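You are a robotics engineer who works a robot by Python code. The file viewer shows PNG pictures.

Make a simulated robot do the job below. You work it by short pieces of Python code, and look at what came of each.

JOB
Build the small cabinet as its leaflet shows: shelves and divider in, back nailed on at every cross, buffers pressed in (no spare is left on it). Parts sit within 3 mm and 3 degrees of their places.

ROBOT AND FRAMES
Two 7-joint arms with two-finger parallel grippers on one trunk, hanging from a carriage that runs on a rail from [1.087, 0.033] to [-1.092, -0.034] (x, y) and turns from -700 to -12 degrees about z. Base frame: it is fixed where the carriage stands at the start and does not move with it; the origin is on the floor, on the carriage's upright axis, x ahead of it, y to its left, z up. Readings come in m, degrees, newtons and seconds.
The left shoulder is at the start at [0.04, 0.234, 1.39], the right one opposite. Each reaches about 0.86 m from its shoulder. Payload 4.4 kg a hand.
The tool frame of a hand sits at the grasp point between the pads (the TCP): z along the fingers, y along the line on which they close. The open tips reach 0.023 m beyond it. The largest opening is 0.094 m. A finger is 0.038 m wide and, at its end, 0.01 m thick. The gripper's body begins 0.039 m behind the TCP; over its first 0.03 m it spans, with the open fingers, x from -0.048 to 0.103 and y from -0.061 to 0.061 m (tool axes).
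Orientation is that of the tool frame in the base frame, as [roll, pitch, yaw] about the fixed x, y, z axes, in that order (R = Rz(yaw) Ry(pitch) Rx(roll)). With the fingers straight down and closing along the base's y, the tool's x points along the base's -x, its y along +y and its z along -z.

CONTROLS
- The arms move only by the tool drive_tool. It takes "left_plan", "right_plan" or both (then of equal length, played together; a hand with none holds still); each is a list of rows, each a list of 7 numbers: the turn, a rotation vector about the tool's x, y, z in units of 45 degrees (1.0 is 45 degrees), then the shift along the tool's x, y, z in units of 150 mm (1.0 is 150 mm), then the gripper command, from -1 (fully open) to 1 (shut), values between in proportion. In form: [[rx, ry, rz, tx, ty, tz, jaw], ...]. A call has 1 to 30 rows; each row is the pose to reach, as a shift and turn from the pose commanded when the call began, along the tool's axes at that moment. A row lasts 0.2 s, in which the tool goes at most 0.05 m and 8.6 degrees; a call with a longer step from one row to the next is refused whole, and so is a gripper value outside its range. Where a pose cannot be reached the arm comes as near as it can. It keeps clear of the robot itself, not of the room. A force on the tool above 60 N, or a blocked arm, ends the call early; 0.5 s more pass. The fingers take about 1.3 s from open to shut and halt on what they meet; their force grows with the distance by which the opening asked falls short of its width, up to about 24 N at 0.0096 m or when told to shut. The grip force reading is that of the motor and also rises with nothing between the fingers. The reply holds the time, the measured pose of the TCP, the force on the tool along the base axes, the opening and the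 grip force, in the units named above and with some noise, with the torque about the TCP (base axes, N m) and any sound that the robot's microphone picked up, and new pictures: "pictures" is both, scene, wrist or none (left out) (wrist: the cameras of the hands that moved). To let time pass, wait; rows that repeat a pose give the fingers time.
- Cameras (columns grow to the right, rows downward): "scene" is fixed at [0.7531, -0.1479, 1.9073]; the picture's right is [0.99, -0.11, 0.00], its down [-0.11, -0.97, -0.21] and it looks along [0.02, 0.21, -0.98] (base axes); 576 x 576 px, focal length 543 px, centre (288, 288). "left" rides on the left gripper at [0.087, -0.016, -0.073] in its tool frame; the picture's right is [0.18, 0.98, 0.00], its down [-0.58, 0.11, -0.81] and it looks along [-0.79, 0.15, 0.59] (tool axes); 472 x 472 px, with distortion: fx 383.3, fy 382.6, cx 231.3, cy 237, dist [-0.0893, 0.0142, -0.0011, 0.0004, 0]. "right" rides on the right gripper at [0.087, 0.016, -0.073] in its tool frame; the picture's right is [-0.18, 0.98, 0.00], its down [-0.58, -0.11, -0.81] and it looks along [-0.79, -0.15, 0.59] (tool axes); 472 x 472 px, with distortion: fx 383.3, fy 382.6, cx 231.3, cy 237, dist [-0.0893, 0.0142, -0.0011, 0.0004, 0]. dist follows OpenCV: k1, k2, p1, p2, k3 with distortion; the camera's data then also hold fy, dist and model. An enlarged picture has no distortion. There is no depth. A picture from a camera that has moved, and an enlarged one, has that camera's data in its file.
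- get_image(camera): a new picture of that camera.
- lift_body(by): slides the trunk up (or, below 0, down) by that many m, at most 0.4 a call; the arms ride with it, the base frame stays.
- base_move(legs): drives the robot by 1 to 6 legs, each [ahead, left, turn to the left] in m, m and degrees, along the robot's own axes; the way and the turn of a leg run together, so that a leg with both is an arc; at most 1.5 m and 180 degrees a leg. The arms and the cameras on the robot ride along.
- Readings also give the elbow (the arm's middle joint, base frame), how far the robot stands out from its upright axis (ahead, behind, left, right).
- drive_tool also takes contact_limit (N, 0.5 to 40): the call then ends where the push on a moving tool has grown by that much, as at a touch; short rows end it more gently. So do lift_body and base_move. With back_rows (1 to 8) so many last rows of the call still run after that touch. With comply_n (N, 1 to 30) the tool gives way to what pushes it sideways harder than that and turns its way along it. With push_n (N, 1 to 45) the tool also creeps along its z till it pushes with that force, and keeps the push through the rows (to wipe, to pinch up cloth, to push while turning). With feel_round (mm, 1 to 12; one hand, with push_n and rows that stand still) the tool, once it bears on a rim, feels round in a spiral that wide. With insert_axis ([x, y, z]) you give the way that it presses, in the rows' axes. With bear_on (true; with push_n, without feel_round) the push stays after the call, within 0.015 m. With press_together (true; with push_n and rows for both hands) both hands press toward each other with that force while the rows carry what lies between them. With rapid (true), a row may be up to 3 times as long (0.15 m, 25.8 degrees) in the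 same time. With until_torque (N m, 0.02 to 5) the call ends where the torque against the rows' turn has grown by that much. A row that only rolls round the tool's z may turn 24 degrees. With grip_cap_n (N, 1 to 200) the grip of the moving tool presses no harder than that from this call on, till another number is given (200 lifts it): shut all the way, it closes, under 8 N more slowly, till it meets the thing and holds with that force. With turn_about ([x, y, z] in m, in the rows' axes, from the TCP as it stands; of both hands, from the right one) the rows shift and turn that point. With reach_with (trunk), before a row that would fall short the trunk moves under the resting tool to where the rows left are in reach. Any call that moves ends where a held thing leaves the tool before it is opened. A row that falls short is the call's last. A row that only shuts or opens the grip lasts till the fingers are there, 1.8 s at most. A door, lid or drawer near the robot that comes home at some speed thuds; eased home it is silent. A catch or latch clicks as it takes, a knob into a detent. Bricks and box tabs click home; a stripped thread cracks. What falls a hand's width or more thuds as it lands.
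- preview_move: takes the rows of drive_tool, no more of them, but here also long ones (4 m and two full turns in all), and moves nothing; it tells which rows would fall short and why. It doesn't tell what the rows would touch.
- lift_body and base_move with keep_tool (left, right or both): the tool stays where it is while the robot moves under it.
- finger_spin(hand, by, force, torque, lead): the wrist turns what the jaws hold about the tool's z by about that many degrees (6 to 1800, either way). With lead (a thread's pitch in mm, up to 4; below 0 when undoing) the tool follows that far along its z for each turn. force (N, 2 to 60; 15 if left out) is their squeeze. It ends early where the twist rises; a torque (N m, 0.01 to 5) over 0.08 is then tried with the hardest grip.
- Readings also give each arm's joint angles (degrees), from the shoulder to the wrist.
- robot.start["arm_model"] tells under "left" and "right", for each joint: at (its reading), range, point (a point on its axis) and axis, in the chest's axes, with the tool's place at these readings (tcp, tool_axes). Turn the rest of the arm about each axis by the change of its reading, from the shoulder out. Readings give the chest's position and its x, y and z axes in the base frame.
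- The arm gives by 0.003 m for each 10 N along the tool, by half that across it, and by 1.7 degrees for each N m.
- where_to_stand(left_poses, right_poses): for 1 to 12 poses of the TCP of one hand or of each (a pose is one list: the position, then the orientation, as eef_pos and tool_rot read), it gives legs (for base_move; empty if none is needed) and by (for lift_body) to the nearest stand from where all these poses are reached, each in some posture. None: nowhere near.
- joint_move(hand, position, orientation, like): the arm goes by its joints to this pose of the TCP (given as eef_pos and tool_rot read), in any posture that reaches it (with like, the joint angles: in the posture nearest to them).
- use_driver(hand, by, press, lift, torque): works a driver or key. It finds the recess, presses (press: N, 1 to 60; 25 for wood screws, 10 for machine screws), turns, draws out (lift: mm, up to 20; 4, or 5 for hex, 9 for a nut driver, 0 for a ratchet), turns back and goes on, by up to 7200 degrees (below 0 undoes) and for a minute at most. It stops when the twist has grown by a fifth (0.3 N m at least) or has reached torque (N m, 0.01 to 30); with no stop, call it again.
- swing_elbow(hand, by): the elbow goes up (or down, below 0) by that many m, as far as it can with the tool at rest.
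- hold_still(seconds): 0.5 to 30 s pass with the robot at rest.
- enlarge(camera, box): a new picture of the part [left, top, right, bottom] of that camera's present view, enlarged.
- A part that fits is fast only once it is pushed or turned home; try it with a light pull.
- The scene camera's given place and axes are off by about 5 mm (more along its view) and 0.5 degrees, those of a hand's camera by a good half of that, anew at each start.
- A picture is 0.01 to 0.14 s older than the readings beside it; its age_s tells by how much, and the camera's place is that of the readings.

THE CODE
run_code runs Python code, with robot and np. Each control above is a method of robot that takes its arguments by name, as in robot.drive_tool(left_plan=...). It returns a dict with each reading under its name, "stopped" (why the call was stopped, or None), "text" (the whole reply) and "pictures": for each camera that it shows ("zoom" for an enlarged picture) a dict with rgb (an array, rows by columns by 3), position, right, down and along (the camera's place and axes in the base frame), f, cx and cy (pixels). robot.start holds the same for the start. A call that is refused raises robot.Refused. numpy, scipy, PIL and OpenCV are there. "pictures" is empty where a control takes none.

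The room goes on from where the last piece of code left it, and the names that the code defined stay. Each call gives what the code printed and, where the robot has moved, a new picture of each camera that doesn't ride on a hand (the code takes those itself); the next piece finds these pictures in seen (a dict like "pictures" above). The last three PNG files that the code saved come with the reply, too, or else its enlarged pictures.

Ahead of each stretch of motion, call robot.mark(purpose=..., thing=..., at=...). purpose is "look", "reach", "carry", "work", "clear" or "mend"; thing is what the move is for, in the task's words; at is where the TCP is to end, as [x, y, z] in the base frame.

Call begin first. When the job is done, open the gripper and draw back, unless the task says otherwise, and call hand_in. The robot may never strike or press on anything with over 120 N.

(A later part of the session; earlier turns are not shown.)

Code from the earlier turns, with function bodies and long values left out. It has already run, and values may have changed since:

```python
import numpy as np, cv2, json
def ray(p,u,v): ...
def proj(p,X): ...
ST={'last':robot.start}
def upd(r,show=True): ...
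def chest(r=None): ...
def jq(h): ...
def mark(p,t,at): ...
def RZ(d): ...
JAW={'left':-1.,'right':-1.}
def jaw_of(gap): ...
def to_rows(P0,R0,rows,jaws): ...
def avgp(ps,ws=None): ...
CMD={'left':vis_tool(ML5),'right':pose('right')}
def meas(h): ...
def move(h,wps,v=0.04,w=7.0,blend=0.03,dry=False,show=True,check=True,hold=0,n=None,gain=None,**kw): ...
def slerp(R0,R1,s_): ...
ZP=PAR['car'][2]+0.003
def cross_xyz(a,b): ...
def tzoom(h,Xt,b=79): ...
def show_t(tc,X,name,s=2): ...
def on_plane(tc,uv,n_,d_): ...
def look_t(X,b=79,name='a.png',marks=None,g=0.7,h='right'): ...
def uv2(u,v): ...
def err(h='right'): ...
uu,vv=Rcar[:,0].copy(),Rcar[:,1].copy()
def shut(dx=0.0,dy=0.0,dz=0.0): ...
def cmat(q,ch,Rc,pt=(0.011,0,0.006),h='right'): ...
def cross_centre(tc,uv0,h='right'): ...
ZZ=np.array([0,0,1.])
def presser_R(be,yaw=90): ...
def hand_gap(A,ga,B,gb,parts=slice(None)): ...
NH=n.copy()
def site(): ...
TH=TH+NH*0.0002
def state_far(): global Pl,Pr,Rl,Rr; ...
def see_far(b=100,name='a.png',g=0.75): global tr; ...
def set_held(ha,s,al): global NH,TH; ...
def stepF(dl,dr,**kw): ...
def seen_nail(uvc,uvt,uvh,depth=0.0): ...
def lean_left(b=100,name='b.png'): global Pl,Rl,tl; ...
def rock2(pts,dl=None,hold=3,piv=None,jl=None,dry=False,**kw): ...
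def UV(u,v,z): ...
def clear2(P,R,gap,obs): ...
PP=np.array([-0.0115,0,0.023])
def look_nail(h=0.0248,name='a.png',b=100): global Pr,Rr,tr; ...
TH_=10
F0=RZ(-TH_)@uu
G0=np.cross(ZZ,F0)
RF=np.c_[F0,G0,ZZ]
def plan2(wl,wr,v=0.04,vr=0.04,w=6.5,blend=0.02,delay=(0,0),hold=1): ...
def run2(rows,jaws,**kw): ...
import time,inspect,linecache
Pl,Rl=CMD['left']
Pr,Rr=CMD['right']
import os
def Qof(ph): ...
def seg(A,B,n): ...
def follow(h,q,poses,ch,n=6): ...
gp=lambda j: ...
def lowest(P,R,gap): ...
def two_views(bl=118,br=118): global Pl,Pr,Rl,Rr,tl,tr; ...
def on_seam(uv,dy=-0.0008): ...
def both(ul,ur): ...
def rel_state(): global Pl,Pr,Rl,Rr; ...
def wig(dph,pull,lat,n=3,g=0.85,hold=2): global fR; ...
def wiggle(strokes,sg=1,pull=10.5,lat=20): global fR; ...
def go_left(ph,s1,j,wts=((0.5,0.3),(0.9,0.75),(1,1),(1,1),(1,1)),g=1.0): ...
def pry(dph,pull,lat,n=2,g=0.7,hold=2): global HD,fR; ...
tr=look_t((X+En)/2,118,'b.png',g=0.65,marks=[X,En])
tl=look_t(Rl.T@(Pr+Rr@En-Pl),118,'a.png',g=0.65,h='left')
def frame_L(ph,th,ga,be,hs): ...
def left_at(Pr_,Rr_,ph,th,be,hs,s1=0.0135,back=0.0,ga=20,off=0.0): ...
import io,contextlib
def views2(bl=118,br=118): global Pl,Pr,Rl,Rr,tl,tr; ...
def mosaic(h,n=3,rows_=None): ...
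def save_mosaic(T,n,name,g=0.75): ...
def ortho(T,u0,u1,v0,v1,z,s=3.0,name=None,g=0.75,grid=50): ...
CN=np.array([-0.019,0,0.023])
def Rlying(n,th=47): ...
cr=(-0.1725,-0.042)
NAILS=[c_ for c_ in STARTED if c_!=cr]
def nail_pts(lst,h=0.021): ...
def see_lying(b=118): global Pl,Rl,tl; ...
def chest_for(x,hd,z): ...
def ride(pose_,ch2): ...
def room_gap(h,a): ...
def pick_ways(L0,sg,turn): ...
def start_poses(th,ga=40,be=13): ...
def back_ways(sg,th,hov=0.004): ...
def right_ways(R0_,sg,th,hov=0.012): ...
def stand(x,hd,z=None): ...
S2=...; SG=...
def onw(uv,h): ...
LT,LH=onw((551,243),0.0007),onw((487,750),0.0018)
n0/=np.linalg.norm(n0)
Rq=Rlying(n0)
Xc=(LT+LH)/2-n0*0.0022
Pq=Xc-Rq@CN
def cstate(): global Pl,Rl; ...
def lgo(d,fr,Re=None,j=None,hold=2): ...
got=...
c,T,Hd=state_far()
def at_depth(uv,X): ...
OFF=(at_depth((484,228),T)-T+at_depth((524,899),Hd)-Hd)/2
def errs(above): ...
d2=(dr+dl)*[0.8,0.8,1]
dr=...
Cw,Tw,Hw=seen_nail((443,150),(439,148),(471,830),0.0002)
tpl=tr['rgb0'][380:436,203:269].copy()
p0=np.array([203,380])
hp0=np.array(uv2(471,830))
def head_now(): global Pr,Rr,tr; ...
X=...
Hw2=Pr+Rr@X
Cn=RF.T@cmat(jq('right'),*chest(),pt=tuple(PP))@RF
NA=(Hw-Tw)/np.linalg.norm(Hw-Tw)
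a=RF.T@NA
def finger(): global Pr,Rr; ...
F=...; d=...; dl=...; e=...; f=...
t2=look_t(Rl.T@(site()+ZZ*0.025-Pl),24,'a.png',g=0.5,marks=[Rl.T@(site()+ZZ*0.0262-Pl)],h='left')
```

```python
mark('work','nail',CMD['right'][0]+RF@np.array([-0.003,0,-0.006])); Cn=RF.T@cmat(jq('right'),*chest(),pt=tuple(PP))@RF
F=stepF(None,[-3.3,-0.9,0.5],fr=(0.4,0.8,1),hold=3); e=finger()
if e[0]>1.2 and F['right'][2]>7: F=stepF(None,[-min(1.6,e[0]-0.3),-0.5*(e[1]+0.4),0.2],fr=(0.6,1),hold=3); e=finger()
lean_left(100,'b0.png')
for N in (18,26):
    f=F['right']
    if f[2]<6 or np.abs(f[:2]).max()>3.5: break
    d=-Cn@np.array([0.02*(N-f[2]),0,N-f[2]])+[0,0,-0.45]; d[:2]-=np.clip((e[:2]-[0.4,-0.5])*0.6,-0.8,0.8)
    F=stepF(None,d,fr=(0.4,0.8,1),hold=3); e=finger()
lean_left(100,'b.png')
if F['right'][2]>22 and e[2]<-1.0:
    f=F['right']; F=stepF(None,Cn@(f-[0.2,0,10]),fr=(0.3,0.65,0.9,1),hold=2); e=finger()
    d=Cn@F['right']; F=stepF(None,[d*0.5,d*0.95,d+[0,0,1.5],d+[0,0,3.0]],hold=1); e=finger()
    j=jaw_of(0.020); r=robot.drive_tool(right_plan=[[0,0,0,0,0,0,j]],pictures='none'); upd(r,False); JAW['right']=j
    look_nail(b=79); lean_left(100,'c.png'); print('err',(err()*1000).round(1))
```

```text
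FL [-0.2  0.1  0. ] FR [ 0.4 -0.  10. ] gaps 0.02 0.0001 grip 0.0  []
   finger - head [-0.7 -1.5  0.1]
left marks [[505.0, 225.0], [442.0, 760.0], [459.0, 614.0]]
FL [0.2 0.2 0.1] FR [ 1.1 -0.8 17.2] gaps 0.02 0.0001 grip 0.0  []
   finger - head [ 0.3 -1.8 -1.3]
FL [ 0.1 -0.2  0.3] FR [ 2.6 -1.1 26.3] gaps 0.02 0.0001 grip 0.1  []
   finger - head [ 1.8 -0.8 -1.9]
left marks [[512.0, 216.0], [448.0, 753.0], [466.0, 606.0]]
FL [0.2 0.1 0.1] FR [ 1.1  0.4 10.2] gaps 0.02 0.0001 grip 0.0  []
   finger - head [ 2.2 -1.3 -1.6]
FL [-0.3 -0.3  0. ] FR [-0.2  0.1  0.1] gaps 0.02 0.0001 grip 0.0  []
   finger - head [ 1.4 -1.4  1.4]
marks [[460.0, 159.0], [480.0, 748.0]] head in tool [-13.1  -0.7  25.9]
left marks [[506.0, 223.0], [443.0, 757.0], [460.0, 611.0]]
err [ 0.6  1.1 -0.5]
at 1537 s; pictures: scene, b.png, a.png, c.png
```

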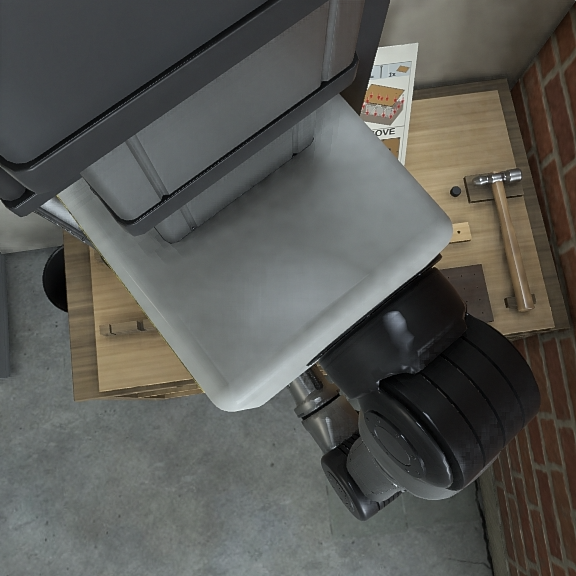

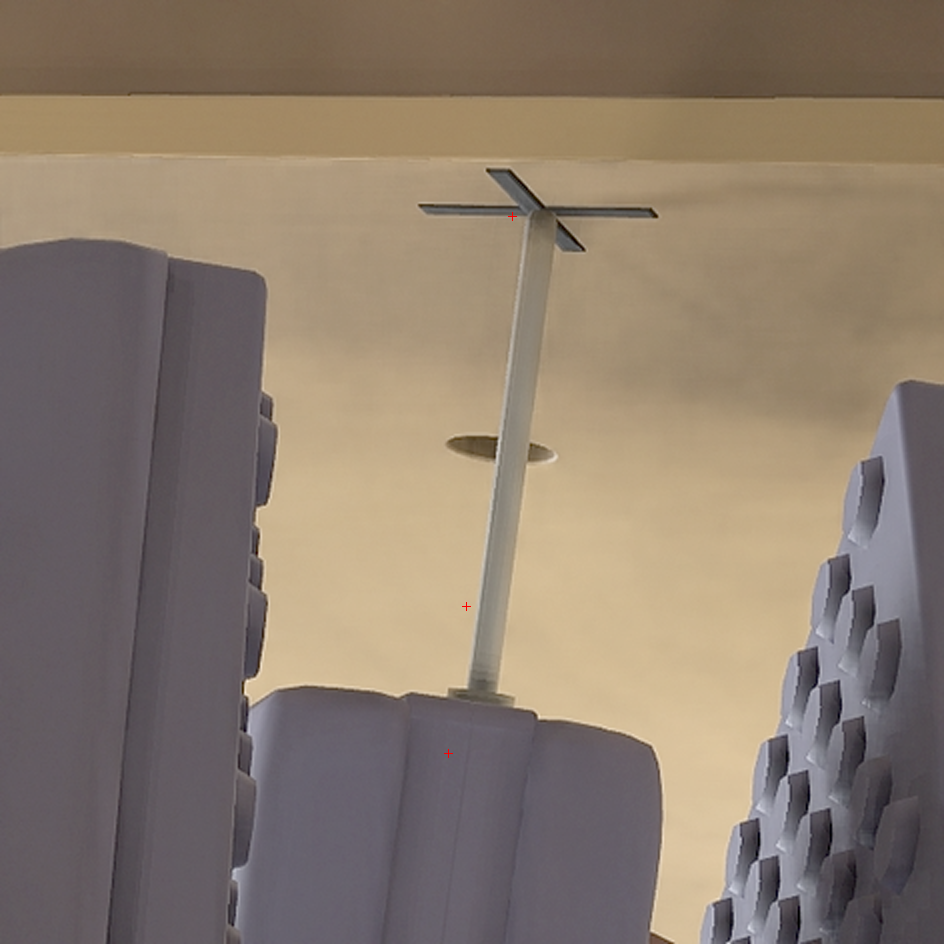

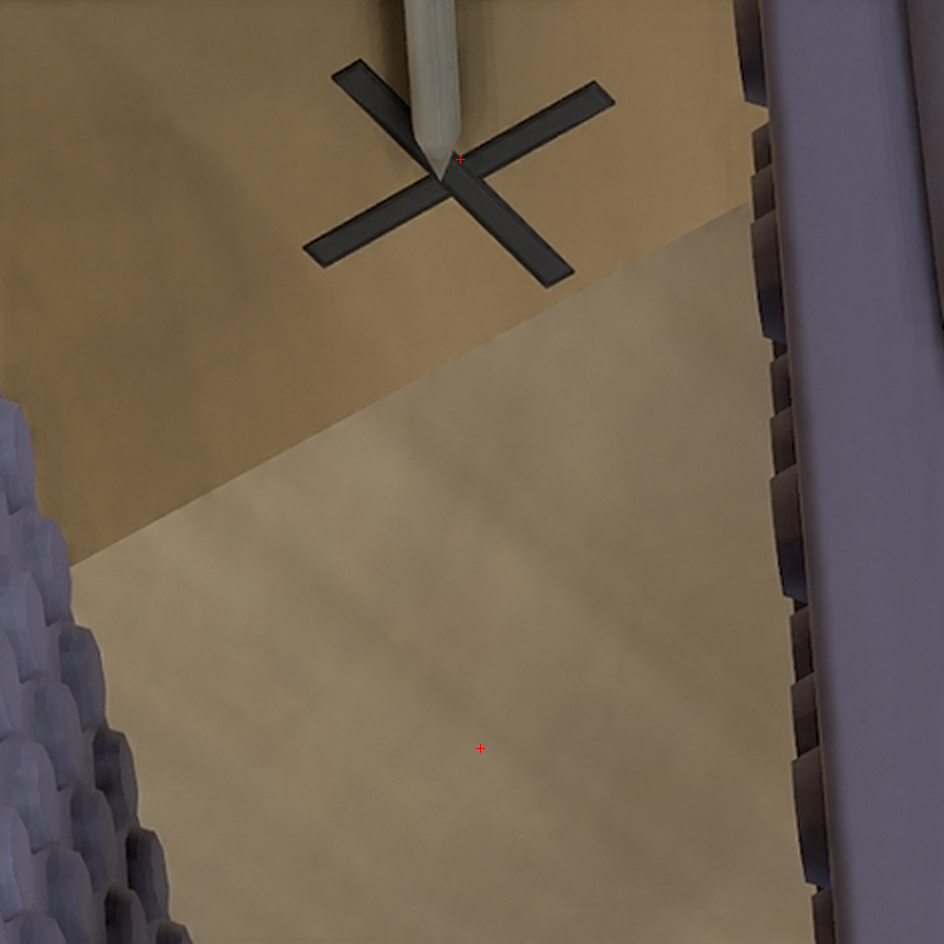

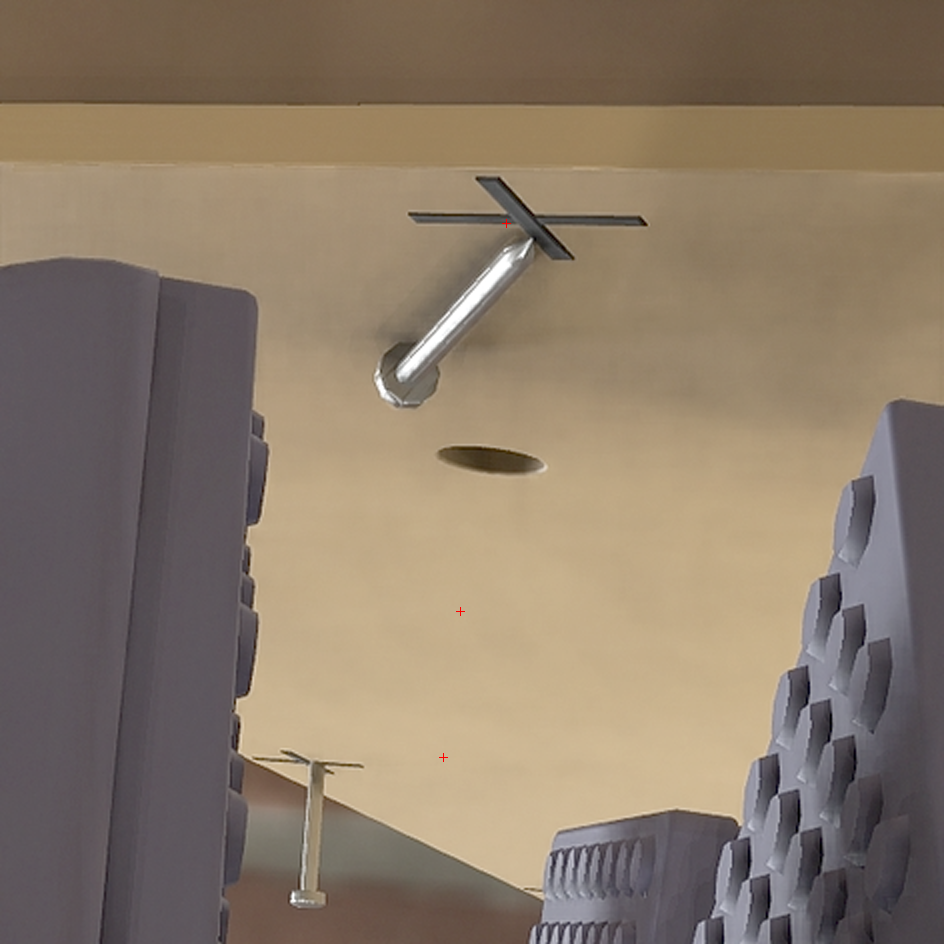

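```python
print(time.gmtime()[3:6])
onr=lambda uv,h: Pr+Rr@on_plane(tr,uv2(*uv),Rr[2],ZP+h-Pr[2])
Ta=onr((441,181),0.0007); Sa=onr((429,0),0.0011); n1=Ta-Sa; n1[2]=0; n1/=np.linalg.norm(n1); Hb=onw((405,376),0.0018); Tb=onw((535,243),0.0007); n2=Tb-Hb; n2[2]=0
print('azimuths',np.degrees(np.arctan2(n1@vv,n1@uu)),np.degrees(np.arctan2(n2@vv,n2@uu)),np.linalg.norm(n2)); n1=n1+n2/np.linalg.norm(n2); n1/=np.linalg.norm(n1)
def Rflat(n): x=-n; z=-ZZ; return np.c_[x,np.cross(z,x),z]
Ra=Rflat(n1); Pa_=Ta-n1*0.02; Pa_[2]=ZP+0.023; ch=chest(); opts=[]
for az in (-30,-45,-55):
    n3=RZ(az)@uu; Pb_=UV(15,0,885.1+23)-n3*0.007; an=(az-np.degrees(np.arctan2(n1@vv,n1@uu)))%360
    for turn in (an,an-360):
        w=[(Pa_+(Pb_-Pa_)*t+ZZ*0.045,RZ(turn*t)@Ra) for t in (0,0.25,0.5,0.75,1)]+[(Pb_+ZZ*0.002,RZ(turn)@Ra)]
        a=follow('right',jq('right'),[CMD['right'],(Pa_,Ra)]+w,ch); print(az,round(turn),round(a['err'],4),round(a['mg']),a['q'].round(0),a['Q'][:,1].min().round(0))
        if a['err']<0.002 and a['Q'][:,1].min()>-6: opts.append((min(a['mg'],15)-0.01*a['tr'],az,turn,w,Pb_,n3))
def rgo(d,fr,Re=None,j=None,hold=2,**kw):
    Pc,Rc=CMD['right']; Re=Rc if Re is None else Re; j=JAW['right'] if j is None else j
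    rows=[(Pc+np.r_[d[:2]*a,d[2]*b],slerp(Rc,Re,a)) for a,b in list(fr)+[(1,1)]*hold]
    r=robot.drive_tool(right_plan=to_rows(Pc,Rc,rows,[j]*len(rows)),pictures='none',**kw); upd(r,False); CMD['right']=rows[-1]; JAW['right']=j
    if r['stopped']: CMD['right']=avgp(list(meas('right')))
    f=np.array(r.get('right_mean force',r['right_contact_force'])); print('F',f.round(1),r['right_finger_gap'],r['stopped'] or '',[l for l in r['text'].split('\n') if l.startswith('heard')] or ''); return f
def touch_down(N=2.0):
    Pm=avgp(list(meas('right')))[0]; f=rgo(-ZZ*(Pm[2]-0.023-ZP+0.0006),((1,0.6),(1,1)))
    for i in range(4):
        if f[2]>N: break
        f=rgo(-ZZ*0.0008,((1,1),))
    return f
if opts:
    _,az,turn,w,Pb_,n3=max(opts,key=lambda o:o[0]); Lm=CMD['left']; Lw=(Lm[0]-F0*0.06+ZZ*0.04,Lm[1]); Pr,Rr=avgp(list(meas('right'))); Pc,Rc=CMD['right']
    mark('mend','nail',Pa_); rows,jaws=plan2([Lw],[(Pc+np.r_[(Pa_-Pr)[:2],-0.008],Ra@Rr.T@Rc,jaw_of(0.016)),(Pc+Pa_-Pr+ZZ*0.004,Ra@Rr.T@Rc)],v=0.02,vr=0.01,blend=0.005,delay=(0,1)); run2(rows,jaws)
    Pr,Rr=avgp(list(meas('right'))); look_t(Rr.T@(Ta-n1*0.013-Pr),158,'b0.png',marks=[Rr.T@(Ta-Pr)]); f=touch_down(); r=shut()
    if f[2]>1.5 and r['right_finger_gap']>0.0005:
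        w[-1:]=[(w[-1][0]+ZZ*0.012,w[-1][1]),(w[-1][0]+ZZ*0.002,w[-1][1])]; mark('mend','nail',Pb_)
        r=move('right',w,v=0.04,w=8,blend=0.012,hold=1,gain=0,show=False,pictures='none'); print(r['stopped'],r['right_finger_gap']); f=touch_down(1.0)
        for g_ in (0.005,0.016): j=jaw_of(g_); r=robot.drive_tool(right_plan=[[0,0,0,0,0,0,j]],pictures='none'); upd(r,False); JAW['right']=j
        mark('clear','nail',Pb_+ZZ*0.1); rgo(ZZ*0.03,((0,0.1),(0,0.4),(1,0.8)),hold=2,j=jaw_of(0.024)); Pr,Rr=avgp(list(meas('right'))); Nc=UV(15,0,886.3); tr=look_t(Rr.T@(Nc-Pr),158,'b.png',marks=[Rr.T@(Nc-Pr)])
        n0=n3; AZ=az; LT=Nc+n0*0.013; LH=Nc-n0*0.013; Rq=Rlying(n0); Xc=Nc-n0*0.0022; Xc[2]=ZP; Pq=Xc-Rq@CN
        Rs=RZ(turn)@Ra; Ps=UV(150,-170,1045); Pc=CMD['right'][0]; Rsb=presser_R(13,90-TH_)
        wr=[(Pc+(Ps-Pc)*t+ZZ*0.03*(1-t),RZ(-turn*t)@Rs,jaw_of(0.02)) for t in (0.25,0.5,0.75)]+[(Ps,Rsb)]
        Lm=CMD['left']; wl=[(P_,R_,jaw_of(0.026)) for P_,R_ in pick_ways((Lm[0]+ZZ*0.04,Lm[1]),SG,-TH_)]
        fl=follow('left',jq('left'),[Lm]+[x[:2] for x in wl],ch); print('left',fl['err'],fl['Q'][:,1].min(),room_gap('left',fl))
        for dl in (2,8,14):
            rows,jaws=plan2(wl,wr,v=0.04,vr=0.04,w=8,hold=2,delay=(dl,0)); hg=min(hand_gap(a[:2],0.026,b[:2],0.024) for a,b in zip(rows['left'],rows['right']))
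            g=min(clear2(x[0],x[1],0.026,{'n':nail_pts(NAILS)})['n'][0] for h in rows for x in rows[h]); lw=[round((lowest(x[0],x[1],0.026)-ZP)*1000) for x in rows['left']]
            pv=robot.preview_move(**{h+'_plan':to_rows(*CMD[h],rows[h][1::2],jaws[h][1::2]) for h in rows})['text']; print(g,lw,pv[:200])
            if hg>0.02 and g>10 and min(lw)>7 and pv.startswith('every') and fl['Q'][:,1].min()>-8: mark('reach','nail',Pq); run2(rows,jaws); see_lying(158); break
```

```text
(17, 13, 23)
azimuths 145.40821301475228 144.41143360440446 0.025000569307846613
-30 185 0.0 3 [  54.    2. -138.  102.   37.  -61. -169.] 2.0
-30 -175 0.0 4 [-33. -18. -21. 102. -27. -76.  76.] -19.0
-45 170 0.0 4 [  44.   11. -124.  102.   33.  -69. -168.] 11.0
-45 -190 0.0 3 [-33. -19. -20. 102. -27. -76.  90.] -20.0
-55 160 0.0 11 [  42.   12. -121.  102.   31.  -71. -161.] 12.0
-55 -200 0.0 3 [-33. -19. -20. 101. -27. -76. 100.] -20.0
8 rows; hand gaps [18, 26, 31, 33, 45, 53, 55, 55]
left 8 rows q [-62.  38. -39. 116. -49. -13.  29.] elb [0.287 0.29  1.325] err 0.0 0.0 margin 4.0 j 1 {}
right 8 rows q [-12.  14. -83. 101. -10. -86. -32.] elb [ 0.835 -0.244  1.126] err 0.0 0.0 margin 27.0 j 6 {'nails': (0.038, 'body')}
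arm to arm 0.02
None [0.3, -1.5, 0.1] [-0.2, -0.2, 0.1] 0.02 0.0159 []
F [0.6 0.1 3.7] 0.0158  
shut 0.0025 23.7 [0.4, -0.6, 3.2]
sim 26 rows q [  42.   12. -121.  102.   32.  -71. -161.] elb [ 1.098 -0.076  1.204] err 0.0 0.0 margin 11.0 j 7 {'nails': (0.039, 'body')}
None 0.0025
F [-0.  -0.3  0. ] 0.0025  
F [-0.1  0.1  0.2] 0.0025  
F [ 0.4  0.2 -0.4] 0.0025  
F [-1.  -0.3  2.3] 0.0025  
F [-0.1 -0.1 -0.1] 0.0239  
left 1.2266413447548914e-08 10.270182863599885 0.06418191534419787
29 rows; hand gaps [173, 184, 199, 201, 199, 199, 196, 186, 178, 172, 168, 166, 167, 169, 174, 180, 186, 193, 197, 190, 180, 169, 160, 153, 140, 140, 143, 143, 143]
left 29 rows q [-25.  10. -32. 103.  41. -52. 108.] elb [0.481 0.216 1.142] err 0.0 0.0 margin 4.0 j 1 {'carcass': (0.038, 'box'), 'nails': (0.012, 'box')}
right 29 rows q [ 18.  62. -73. 133.  44. -69. -53.] elb [ 1.094 -0.388  1.3  ] err 0.0 0.0 margin 11.0 j 4 {}
arm to arm 0.158
49.9 [51, 51, 51, 52, 55, 59, 65, 72, 79, 83, 82, 82, 83, 82, 79, 76, 74, 73, 72, 72, 72, 72, 74, 70, 39, 17, 9, 9, 9] every row is in reach
None [0.5, -0.2, -0.5] [0.2, -0.7, 0.5] 0.0264 0.0209 []
marks [[451.0, 667.0], [499.0, 289.0], [480.0, 493.0]] corner above the back 8.1 err [0.3 0.4 1.6]
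at 1558 s; pictures: scene, b0.png, b.png, a.png
```

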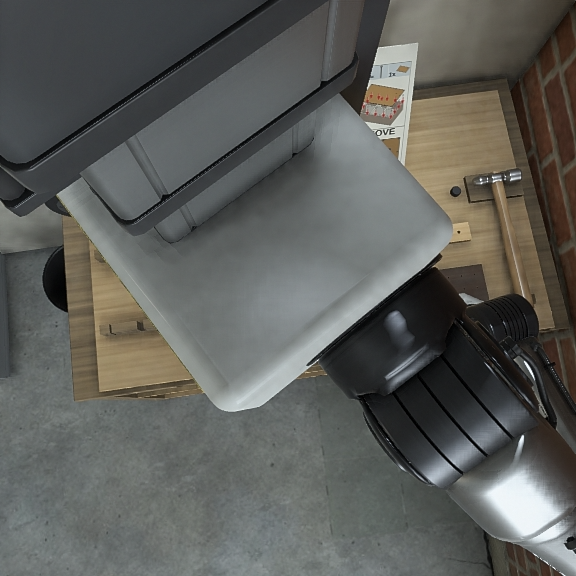

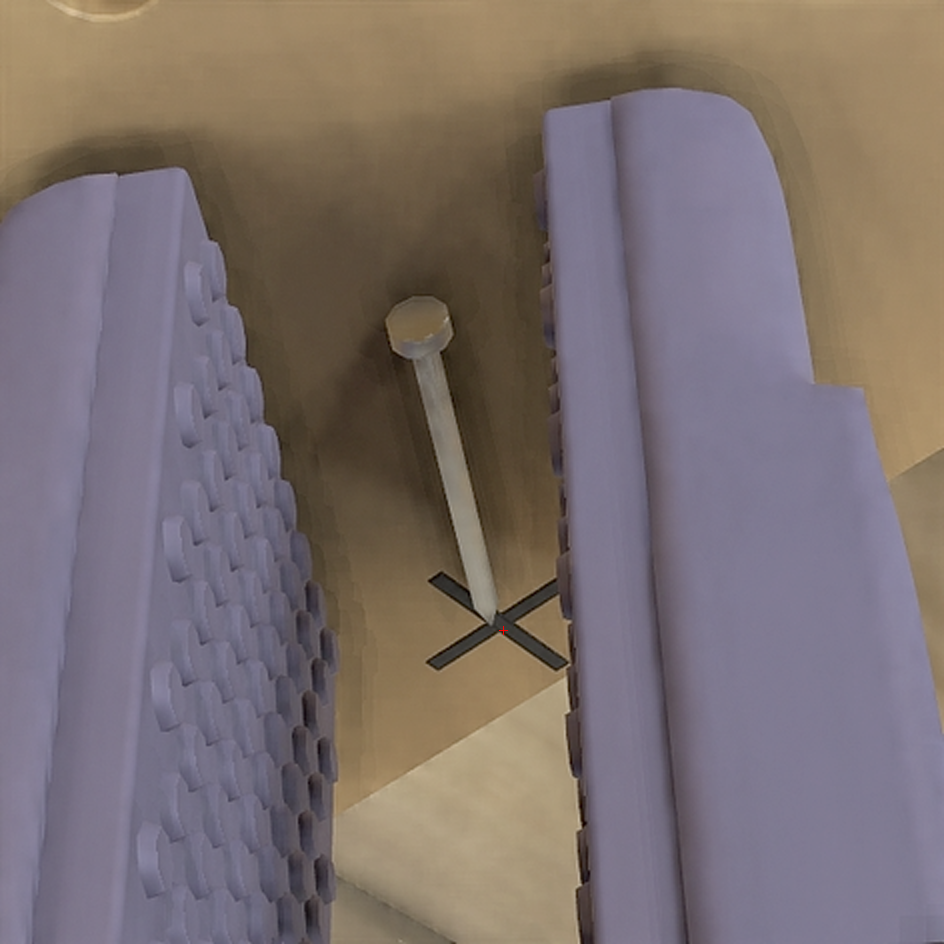

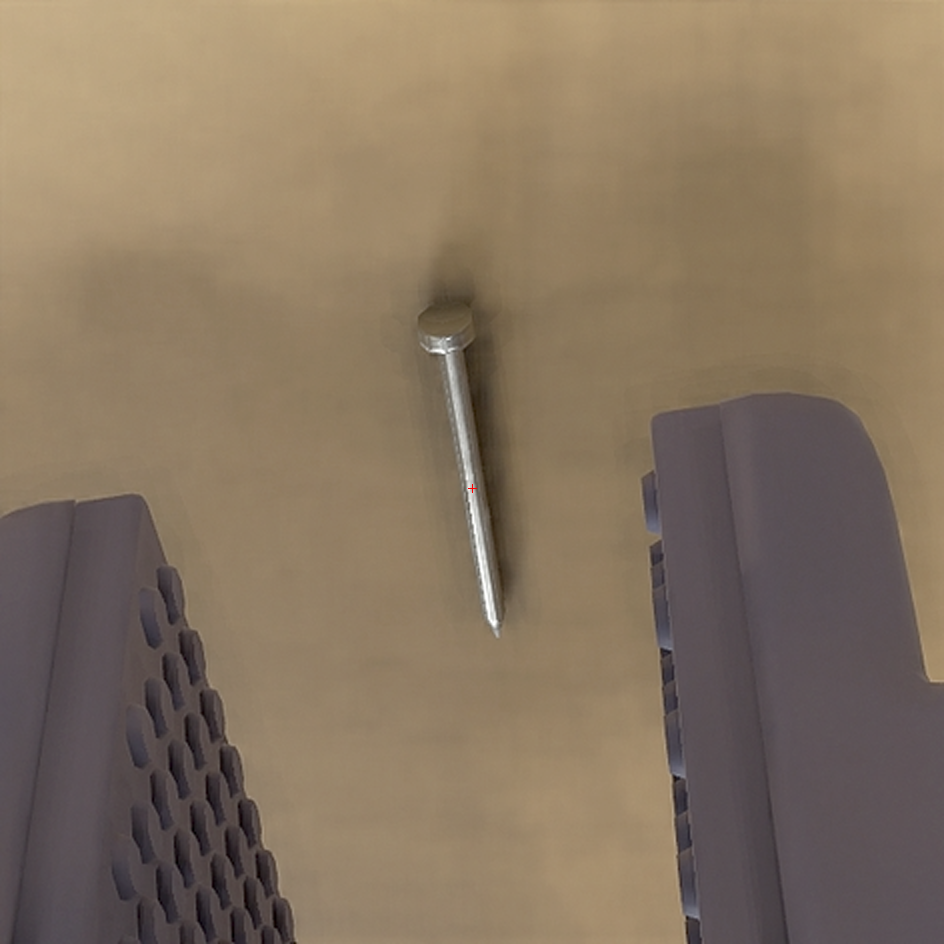

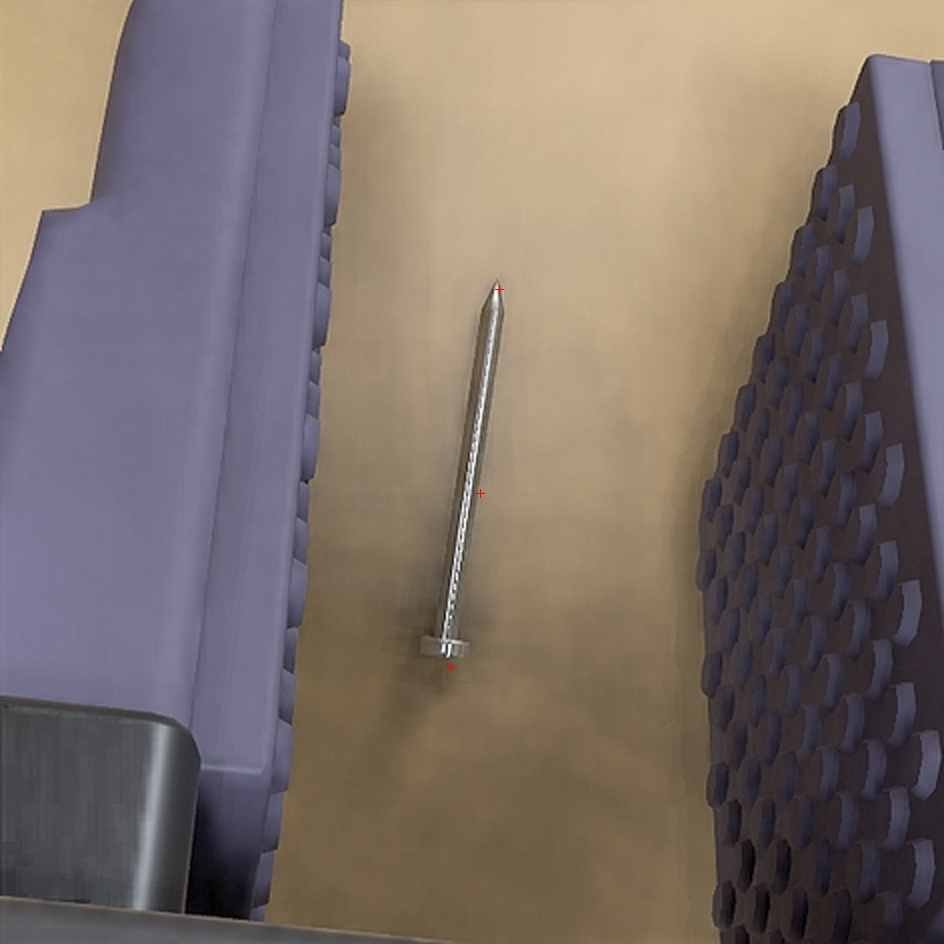

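```python
LT,LH=onw((498,281),0.0007),onw((445,657),0.0018); print('length',np.linalg.norm(LT-LH)); n0=LT-LH; n0[2]=0; n0/=np.linalg.norm(n0); AZ=float(np.degrees(np.arctan2(n0@vv,n0@uu)))
def pick_lying():
    global Rq,Xc,Pq
    Rq=Rlying(n0); Xc=(LT+LH)/2-n0*0.0022; Xc[2]=ZP; Pq=Xc-Rq@CN; mark('reach','nail',Pq); cstate()
    f,e=lgo(Xc+ZZ*0.0015-Pl-Rl@CN,((0.6,0.4),(1,0.85),(1,1)),Rq@Rl.T@CMD['left'][1])
    d=Xc-Pl-Rl@CN; d[:2]*=0.5; d[2]-=0.0008; f,e=lgo(d,((0.8,0.3),(1,0.75),(1,1)))
    for i in range(4):
        if f[2]>2.5: break
        f,e=lgo(-ZZ*0.0009,((1,1),))
    see_lying(); os.replace('a.png','a0.png')
    if not (f[2]>2.0 and abs(e[0])<2.2): return False
    j=jaw_of(0.005); r=robot.drive_tool(left_plan=[[0,0,0,0,0,0,j]],pictures='none'); upd(r,False)
    r=robot.drive_tool(left_plan=[[0,0,0,0,0,0,1]]*2,pictures='none'); upd(r,False); JAW['left']=1.0; e=cstate(); print('shut',r['left_finger_gap'],r['left_contact_force'],e.round(1))
    set_held(15.3-e[0],1.4,float(np.degrees(np.arcsin(-Rl[2,2])))-2.3)
    if r['left_finger_gap']<0.0003: return False
    mark('carry','nail',start_poses(TH_)[0][0]); f,e=lgo(ZZ*0.012,((0,0.15),(0,0.5),(1,1)),hold=0); return ST['last']['left_finger_gap']>=0.0003
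def bring_both():
    wl=[(P_+G0*0.001,R_) for P_,R_ in back_ways(SG,TH_)]; wl=wl[:-1]+[(wl[-1][0]+ZZ*0.02,wl[-1][1]),wl[-1]]; _,(Pp,Rp)=start_poses(TH_); Pp=Pp+G0*0.001
    wr=[(Pp+ZZ*0.07+F0*0.05,Rp,jaw_of(0.02)),(Pp+ZZ*0.027+F0*0.012,Rp),(Pp+ZZ*0.012,Rp)]
    for dl in (12,16,20):
        with contextlib.redirect_stdout(io.StringIO()): rows,jaws=plan2(wl,wr,v=0.04,vr=0.04,w=7.5,hold=2,delay=(0,dl))
        hg=[hand_gap(a[:2],0.001,b[:2],gp(jb)) for a,b,jb in zip(rows['left'],rows['right'],jaws['right'])]
        g=min(clear2(x[0],x[1],0.026,{'n':nail_pts(NAILS)})['n'][0] for h in rows for x in rows[h])
        pv=robot.preview_move(**{h+'_plan':to_rows(*CMD[h],rows[h][1::2],jaws[h][1::2]) for h in rows})['text']; print(g,np.round(np.array(hg[-9:])*1000),pv[:100])
        if min(hg[:-5])>0.015 and min(hg)>0.004 and g>12 and pv.startswith('every'): run2(rows,jaws); return ST['last']['left_finger_gap']>=0.0003
def pin_cycle():
    global Cw,OFF,Hw,Hw2,X,Cn,F,e
    Cw=cross_xyz(*cr)+G0*0.0011; OFF=np.zeros(3); dl,dr=errs(2.6); dr=dr+dl; print(dl.round(1),dr.round(1))
    F=stepF([dl*[0.7,0.7,0.25],dl*[1,1,0.6],dl+[0,0,0.9]],[dr*[0.6,0.6,0.25],dr*[1,1,0.65],dr+[0,0,1.5]],hold=2); dl,dr=errs(2.6)
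    d=dl*[0.7,0.7,1]+[0,0,-0.2]; d2=(dr+dl)*[0.7,0.7,1]; F=stepF([d*[1,1,0.3],d],[d2*[1,1,0.5],d2],hold=2); dl,dr=errs(2.6); print(dl.round(1),dr.round(1))
    if F['left'][2]<1.0: F=stepF([0,0,-0.7],None,fr=(1,),hold=2)
    see_far(79,'b0.png'); c,T,Hw=state_far(); X=head_now()
    for i in range(3):
        if abs(X[1])<0.0004: break
        F=stepF(None,RF.T@Rr@np.array([0,X[1]*1000,0.1]),fr=(1,),hold=2); X=head_now()
    Hw2=Pr+Rr@X; see_far(79,'c.png'); t0_=dict(tr); t0_['rgb']=tr['rgb0']; uv,sc=cross_centre(t0_,proj(tr,Rr.T@(Cw-Pr))[0]); Cs=Pr+Rr@on_plane(tr,uv,Rr[2],ZP-Pr[2]); hc=RF.T@(Hw2-Cs)*1000; print('head - cross',hc.round(1),round(sc,2))
    Cn=RF.T@cmat(jq('right'),*chest(),pt=tuple(PP))@RF
    if not (abs(X[1])<0.0008 and X[0]>-0.013 and np.abs(hc[:2]).max()<2.2): return False
    mark('work','nail',CMD['right'][0]-ZZ*0.006); shut(); e=finger(); F=stepF(None,[-e[0]*0.3,-e[1]*0.5,-(e[2]-0.5)],fr=(0.6,1),hold=2); e=finger()
    for i in range(5):
        if F['right'][2]>1.5 and abs(e[1])<0.45: break
        F=stepF(None,[0,-e[1]*0.9 if abs(e[1])>0.25 else 0,-0.6 if F['right'][2]<1.5 else 0],fr=(1,),hold=2); e=finger()
    d=-Cn@np.array([0.1,0,9-F['right'][2]]); d[:2]*=[0.6,0.3]; F=stepF(None,d,fr=(0.5,1),hold=3); e=finger()
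    if not (F['right'][2]>6 and np.abs(F['right'][:2]).max()<3): return False
    j=jaw_of(0.018); mark('clear','nail',CMD['left'][0]+RF@np.array([-0.028,-0.006,0.032]))
    r=robot.drive_tool(left_plan=[[0,0,0,0,0,0,j]]*2,pictures='none'); upd(r,False); JAW['left']=j; print('left open',(RF.T@np.array(r['right_contact_force'])).round(1)); e=finger(); return True
def head_left():
    global t2
    lean_left(100); mk=[Rl.T@(Pr+Rr@np.array([x,0,0.023])-Pl) for x in (-0.019,X[0])]; t2=look_t(mk[0],32,'a.png',g=0.5,marks=mk,h='left'); print('edge and head marks',(proj(t2,mk)*2+.5).round(0).tolist(),'px per mm',round(t2['f']*2/((mk[1]-t2['position'])@t2['along']*1000),1))
if pick_lying() and bring_both(): print(pin_cycle()); head_left()
```

```text
length 0.025907934074764792
corner [-0.6 -0.1  1.6] F [-0.2  0.3  0.2] 0.0264 
corner [-0.   1.6 -0.1] F [-0.   0.4  0.7] 0.0264 
corner [-0.9  0.2 -0. ] F [-0.2  0.1  2.9] 0.0264 
marks [[439.0, 749.0], [506.0, 215.0], [460.0, 548.0]] corner above the back -0.0 err [ 0.7  0.2 -0.5]
shut 0.0006 [0.2, -0.1, 3.9] [-0.   0.7 -0.7]
corner [-0.9  1.1 11.4] F [ 0.2 -0.4 -1.2] 0.0006 
37.2 [-5. -9. -8. -2. -6.  2.  7.  7.  7.] every row is in reach
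37.2 [122.  92.  63.  36.  16.   9.   7.   7.   7.] every row is in reach
None [-0.6, 0.3, 0.6] [-0.5, -0.5, -0.3] 0.0006 0.0209 []
[ 1.   1.2 -2.4] [ 0.4  2.2 -9.1]
FL [-0.5  0.1  0.2] FR [0.1 0.1 0.1] gaps 0.0006 0.0209 grip 24.0  []
FL [-0.1  0.1 -0.2] FR [ 0.2 -0.1 -0.5] gaps 0.0006 0.0209 grip 24.2  []
[-0.7 -0.  -0. ] [ 0.6 -0.   0.1]
FL [ 0.2 -0.2  0.2] FR [ 0.  -0.  -0.3] gaps 0.0006 0.0209 grip 23.7  []
FGZ: tip [-0.1  1.7 -0.1] head [ 0.   1.8 26.1] finger [ 0.8  1.2 28.7] head in right [-11.7  -0.6  25.7]
marks [[479.0, 150.0], [426.0, 158.0], [465.0, 852.0]]
FGZ: tip [-0.1  1.7 -0.1] head [ 0.   1.8 26.1] finger [ 0.8  1.2 28.7] head in right [-11.7  -0.6  25.7]
head seen [-11.8   0.3  25.7] by pose [-11.7  -0.6  25.7] 0.85 err [0.5 2.  0.6]
FGZ: tip [-0.1  1.7 -0.1] head [ 0.   1.8 26.1] finger [ 0.8  1.2 28.7] head in right [-11.7  -0.6  25.7]
marks [[479.0, 150.0], [426.0, 158.0], [465.0, 852.0]]
head - cross [ 0.2  1.4 26.1] 0.76
shut 0.0 18.9 [0.5, 0.1, 0.7]
   finger - head [ 0.6 -0.   2.7]
FL [ 0.   0.1 -0.2] FR [0.3 0.5 0.3] gaps 0.0006 0.0 grip 23.5  []
   finger - head [-0.1  0.1  0.3]
FL [-1.7 -0.2 -1.6] FR [1.8 0.2 1.7] gaps 0.0006 0.0 grip 24.0  []
   finger - head [ 0.1 -0.1  0.8]
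FL [-2.5 -0.5 -0.6] FR [2.6 0.  7.2] gaps 0.0006 0.0 grip 23.8  []
   finger - head [-0.  -0.2  0.3]
left open [ 0.2 -0.   6.4]
   finger - head [-1.4 -0.1 -0.2]
True
left marks [[516.0, 165.0], [435.0, 800.0], [457.0, 627.0]]
edge and head marks [[476.0, 482.0], [427.0, 335.0]] px per mm 75.5
at 1578 s; pictures: scene, c.png, b.png, a.png
```

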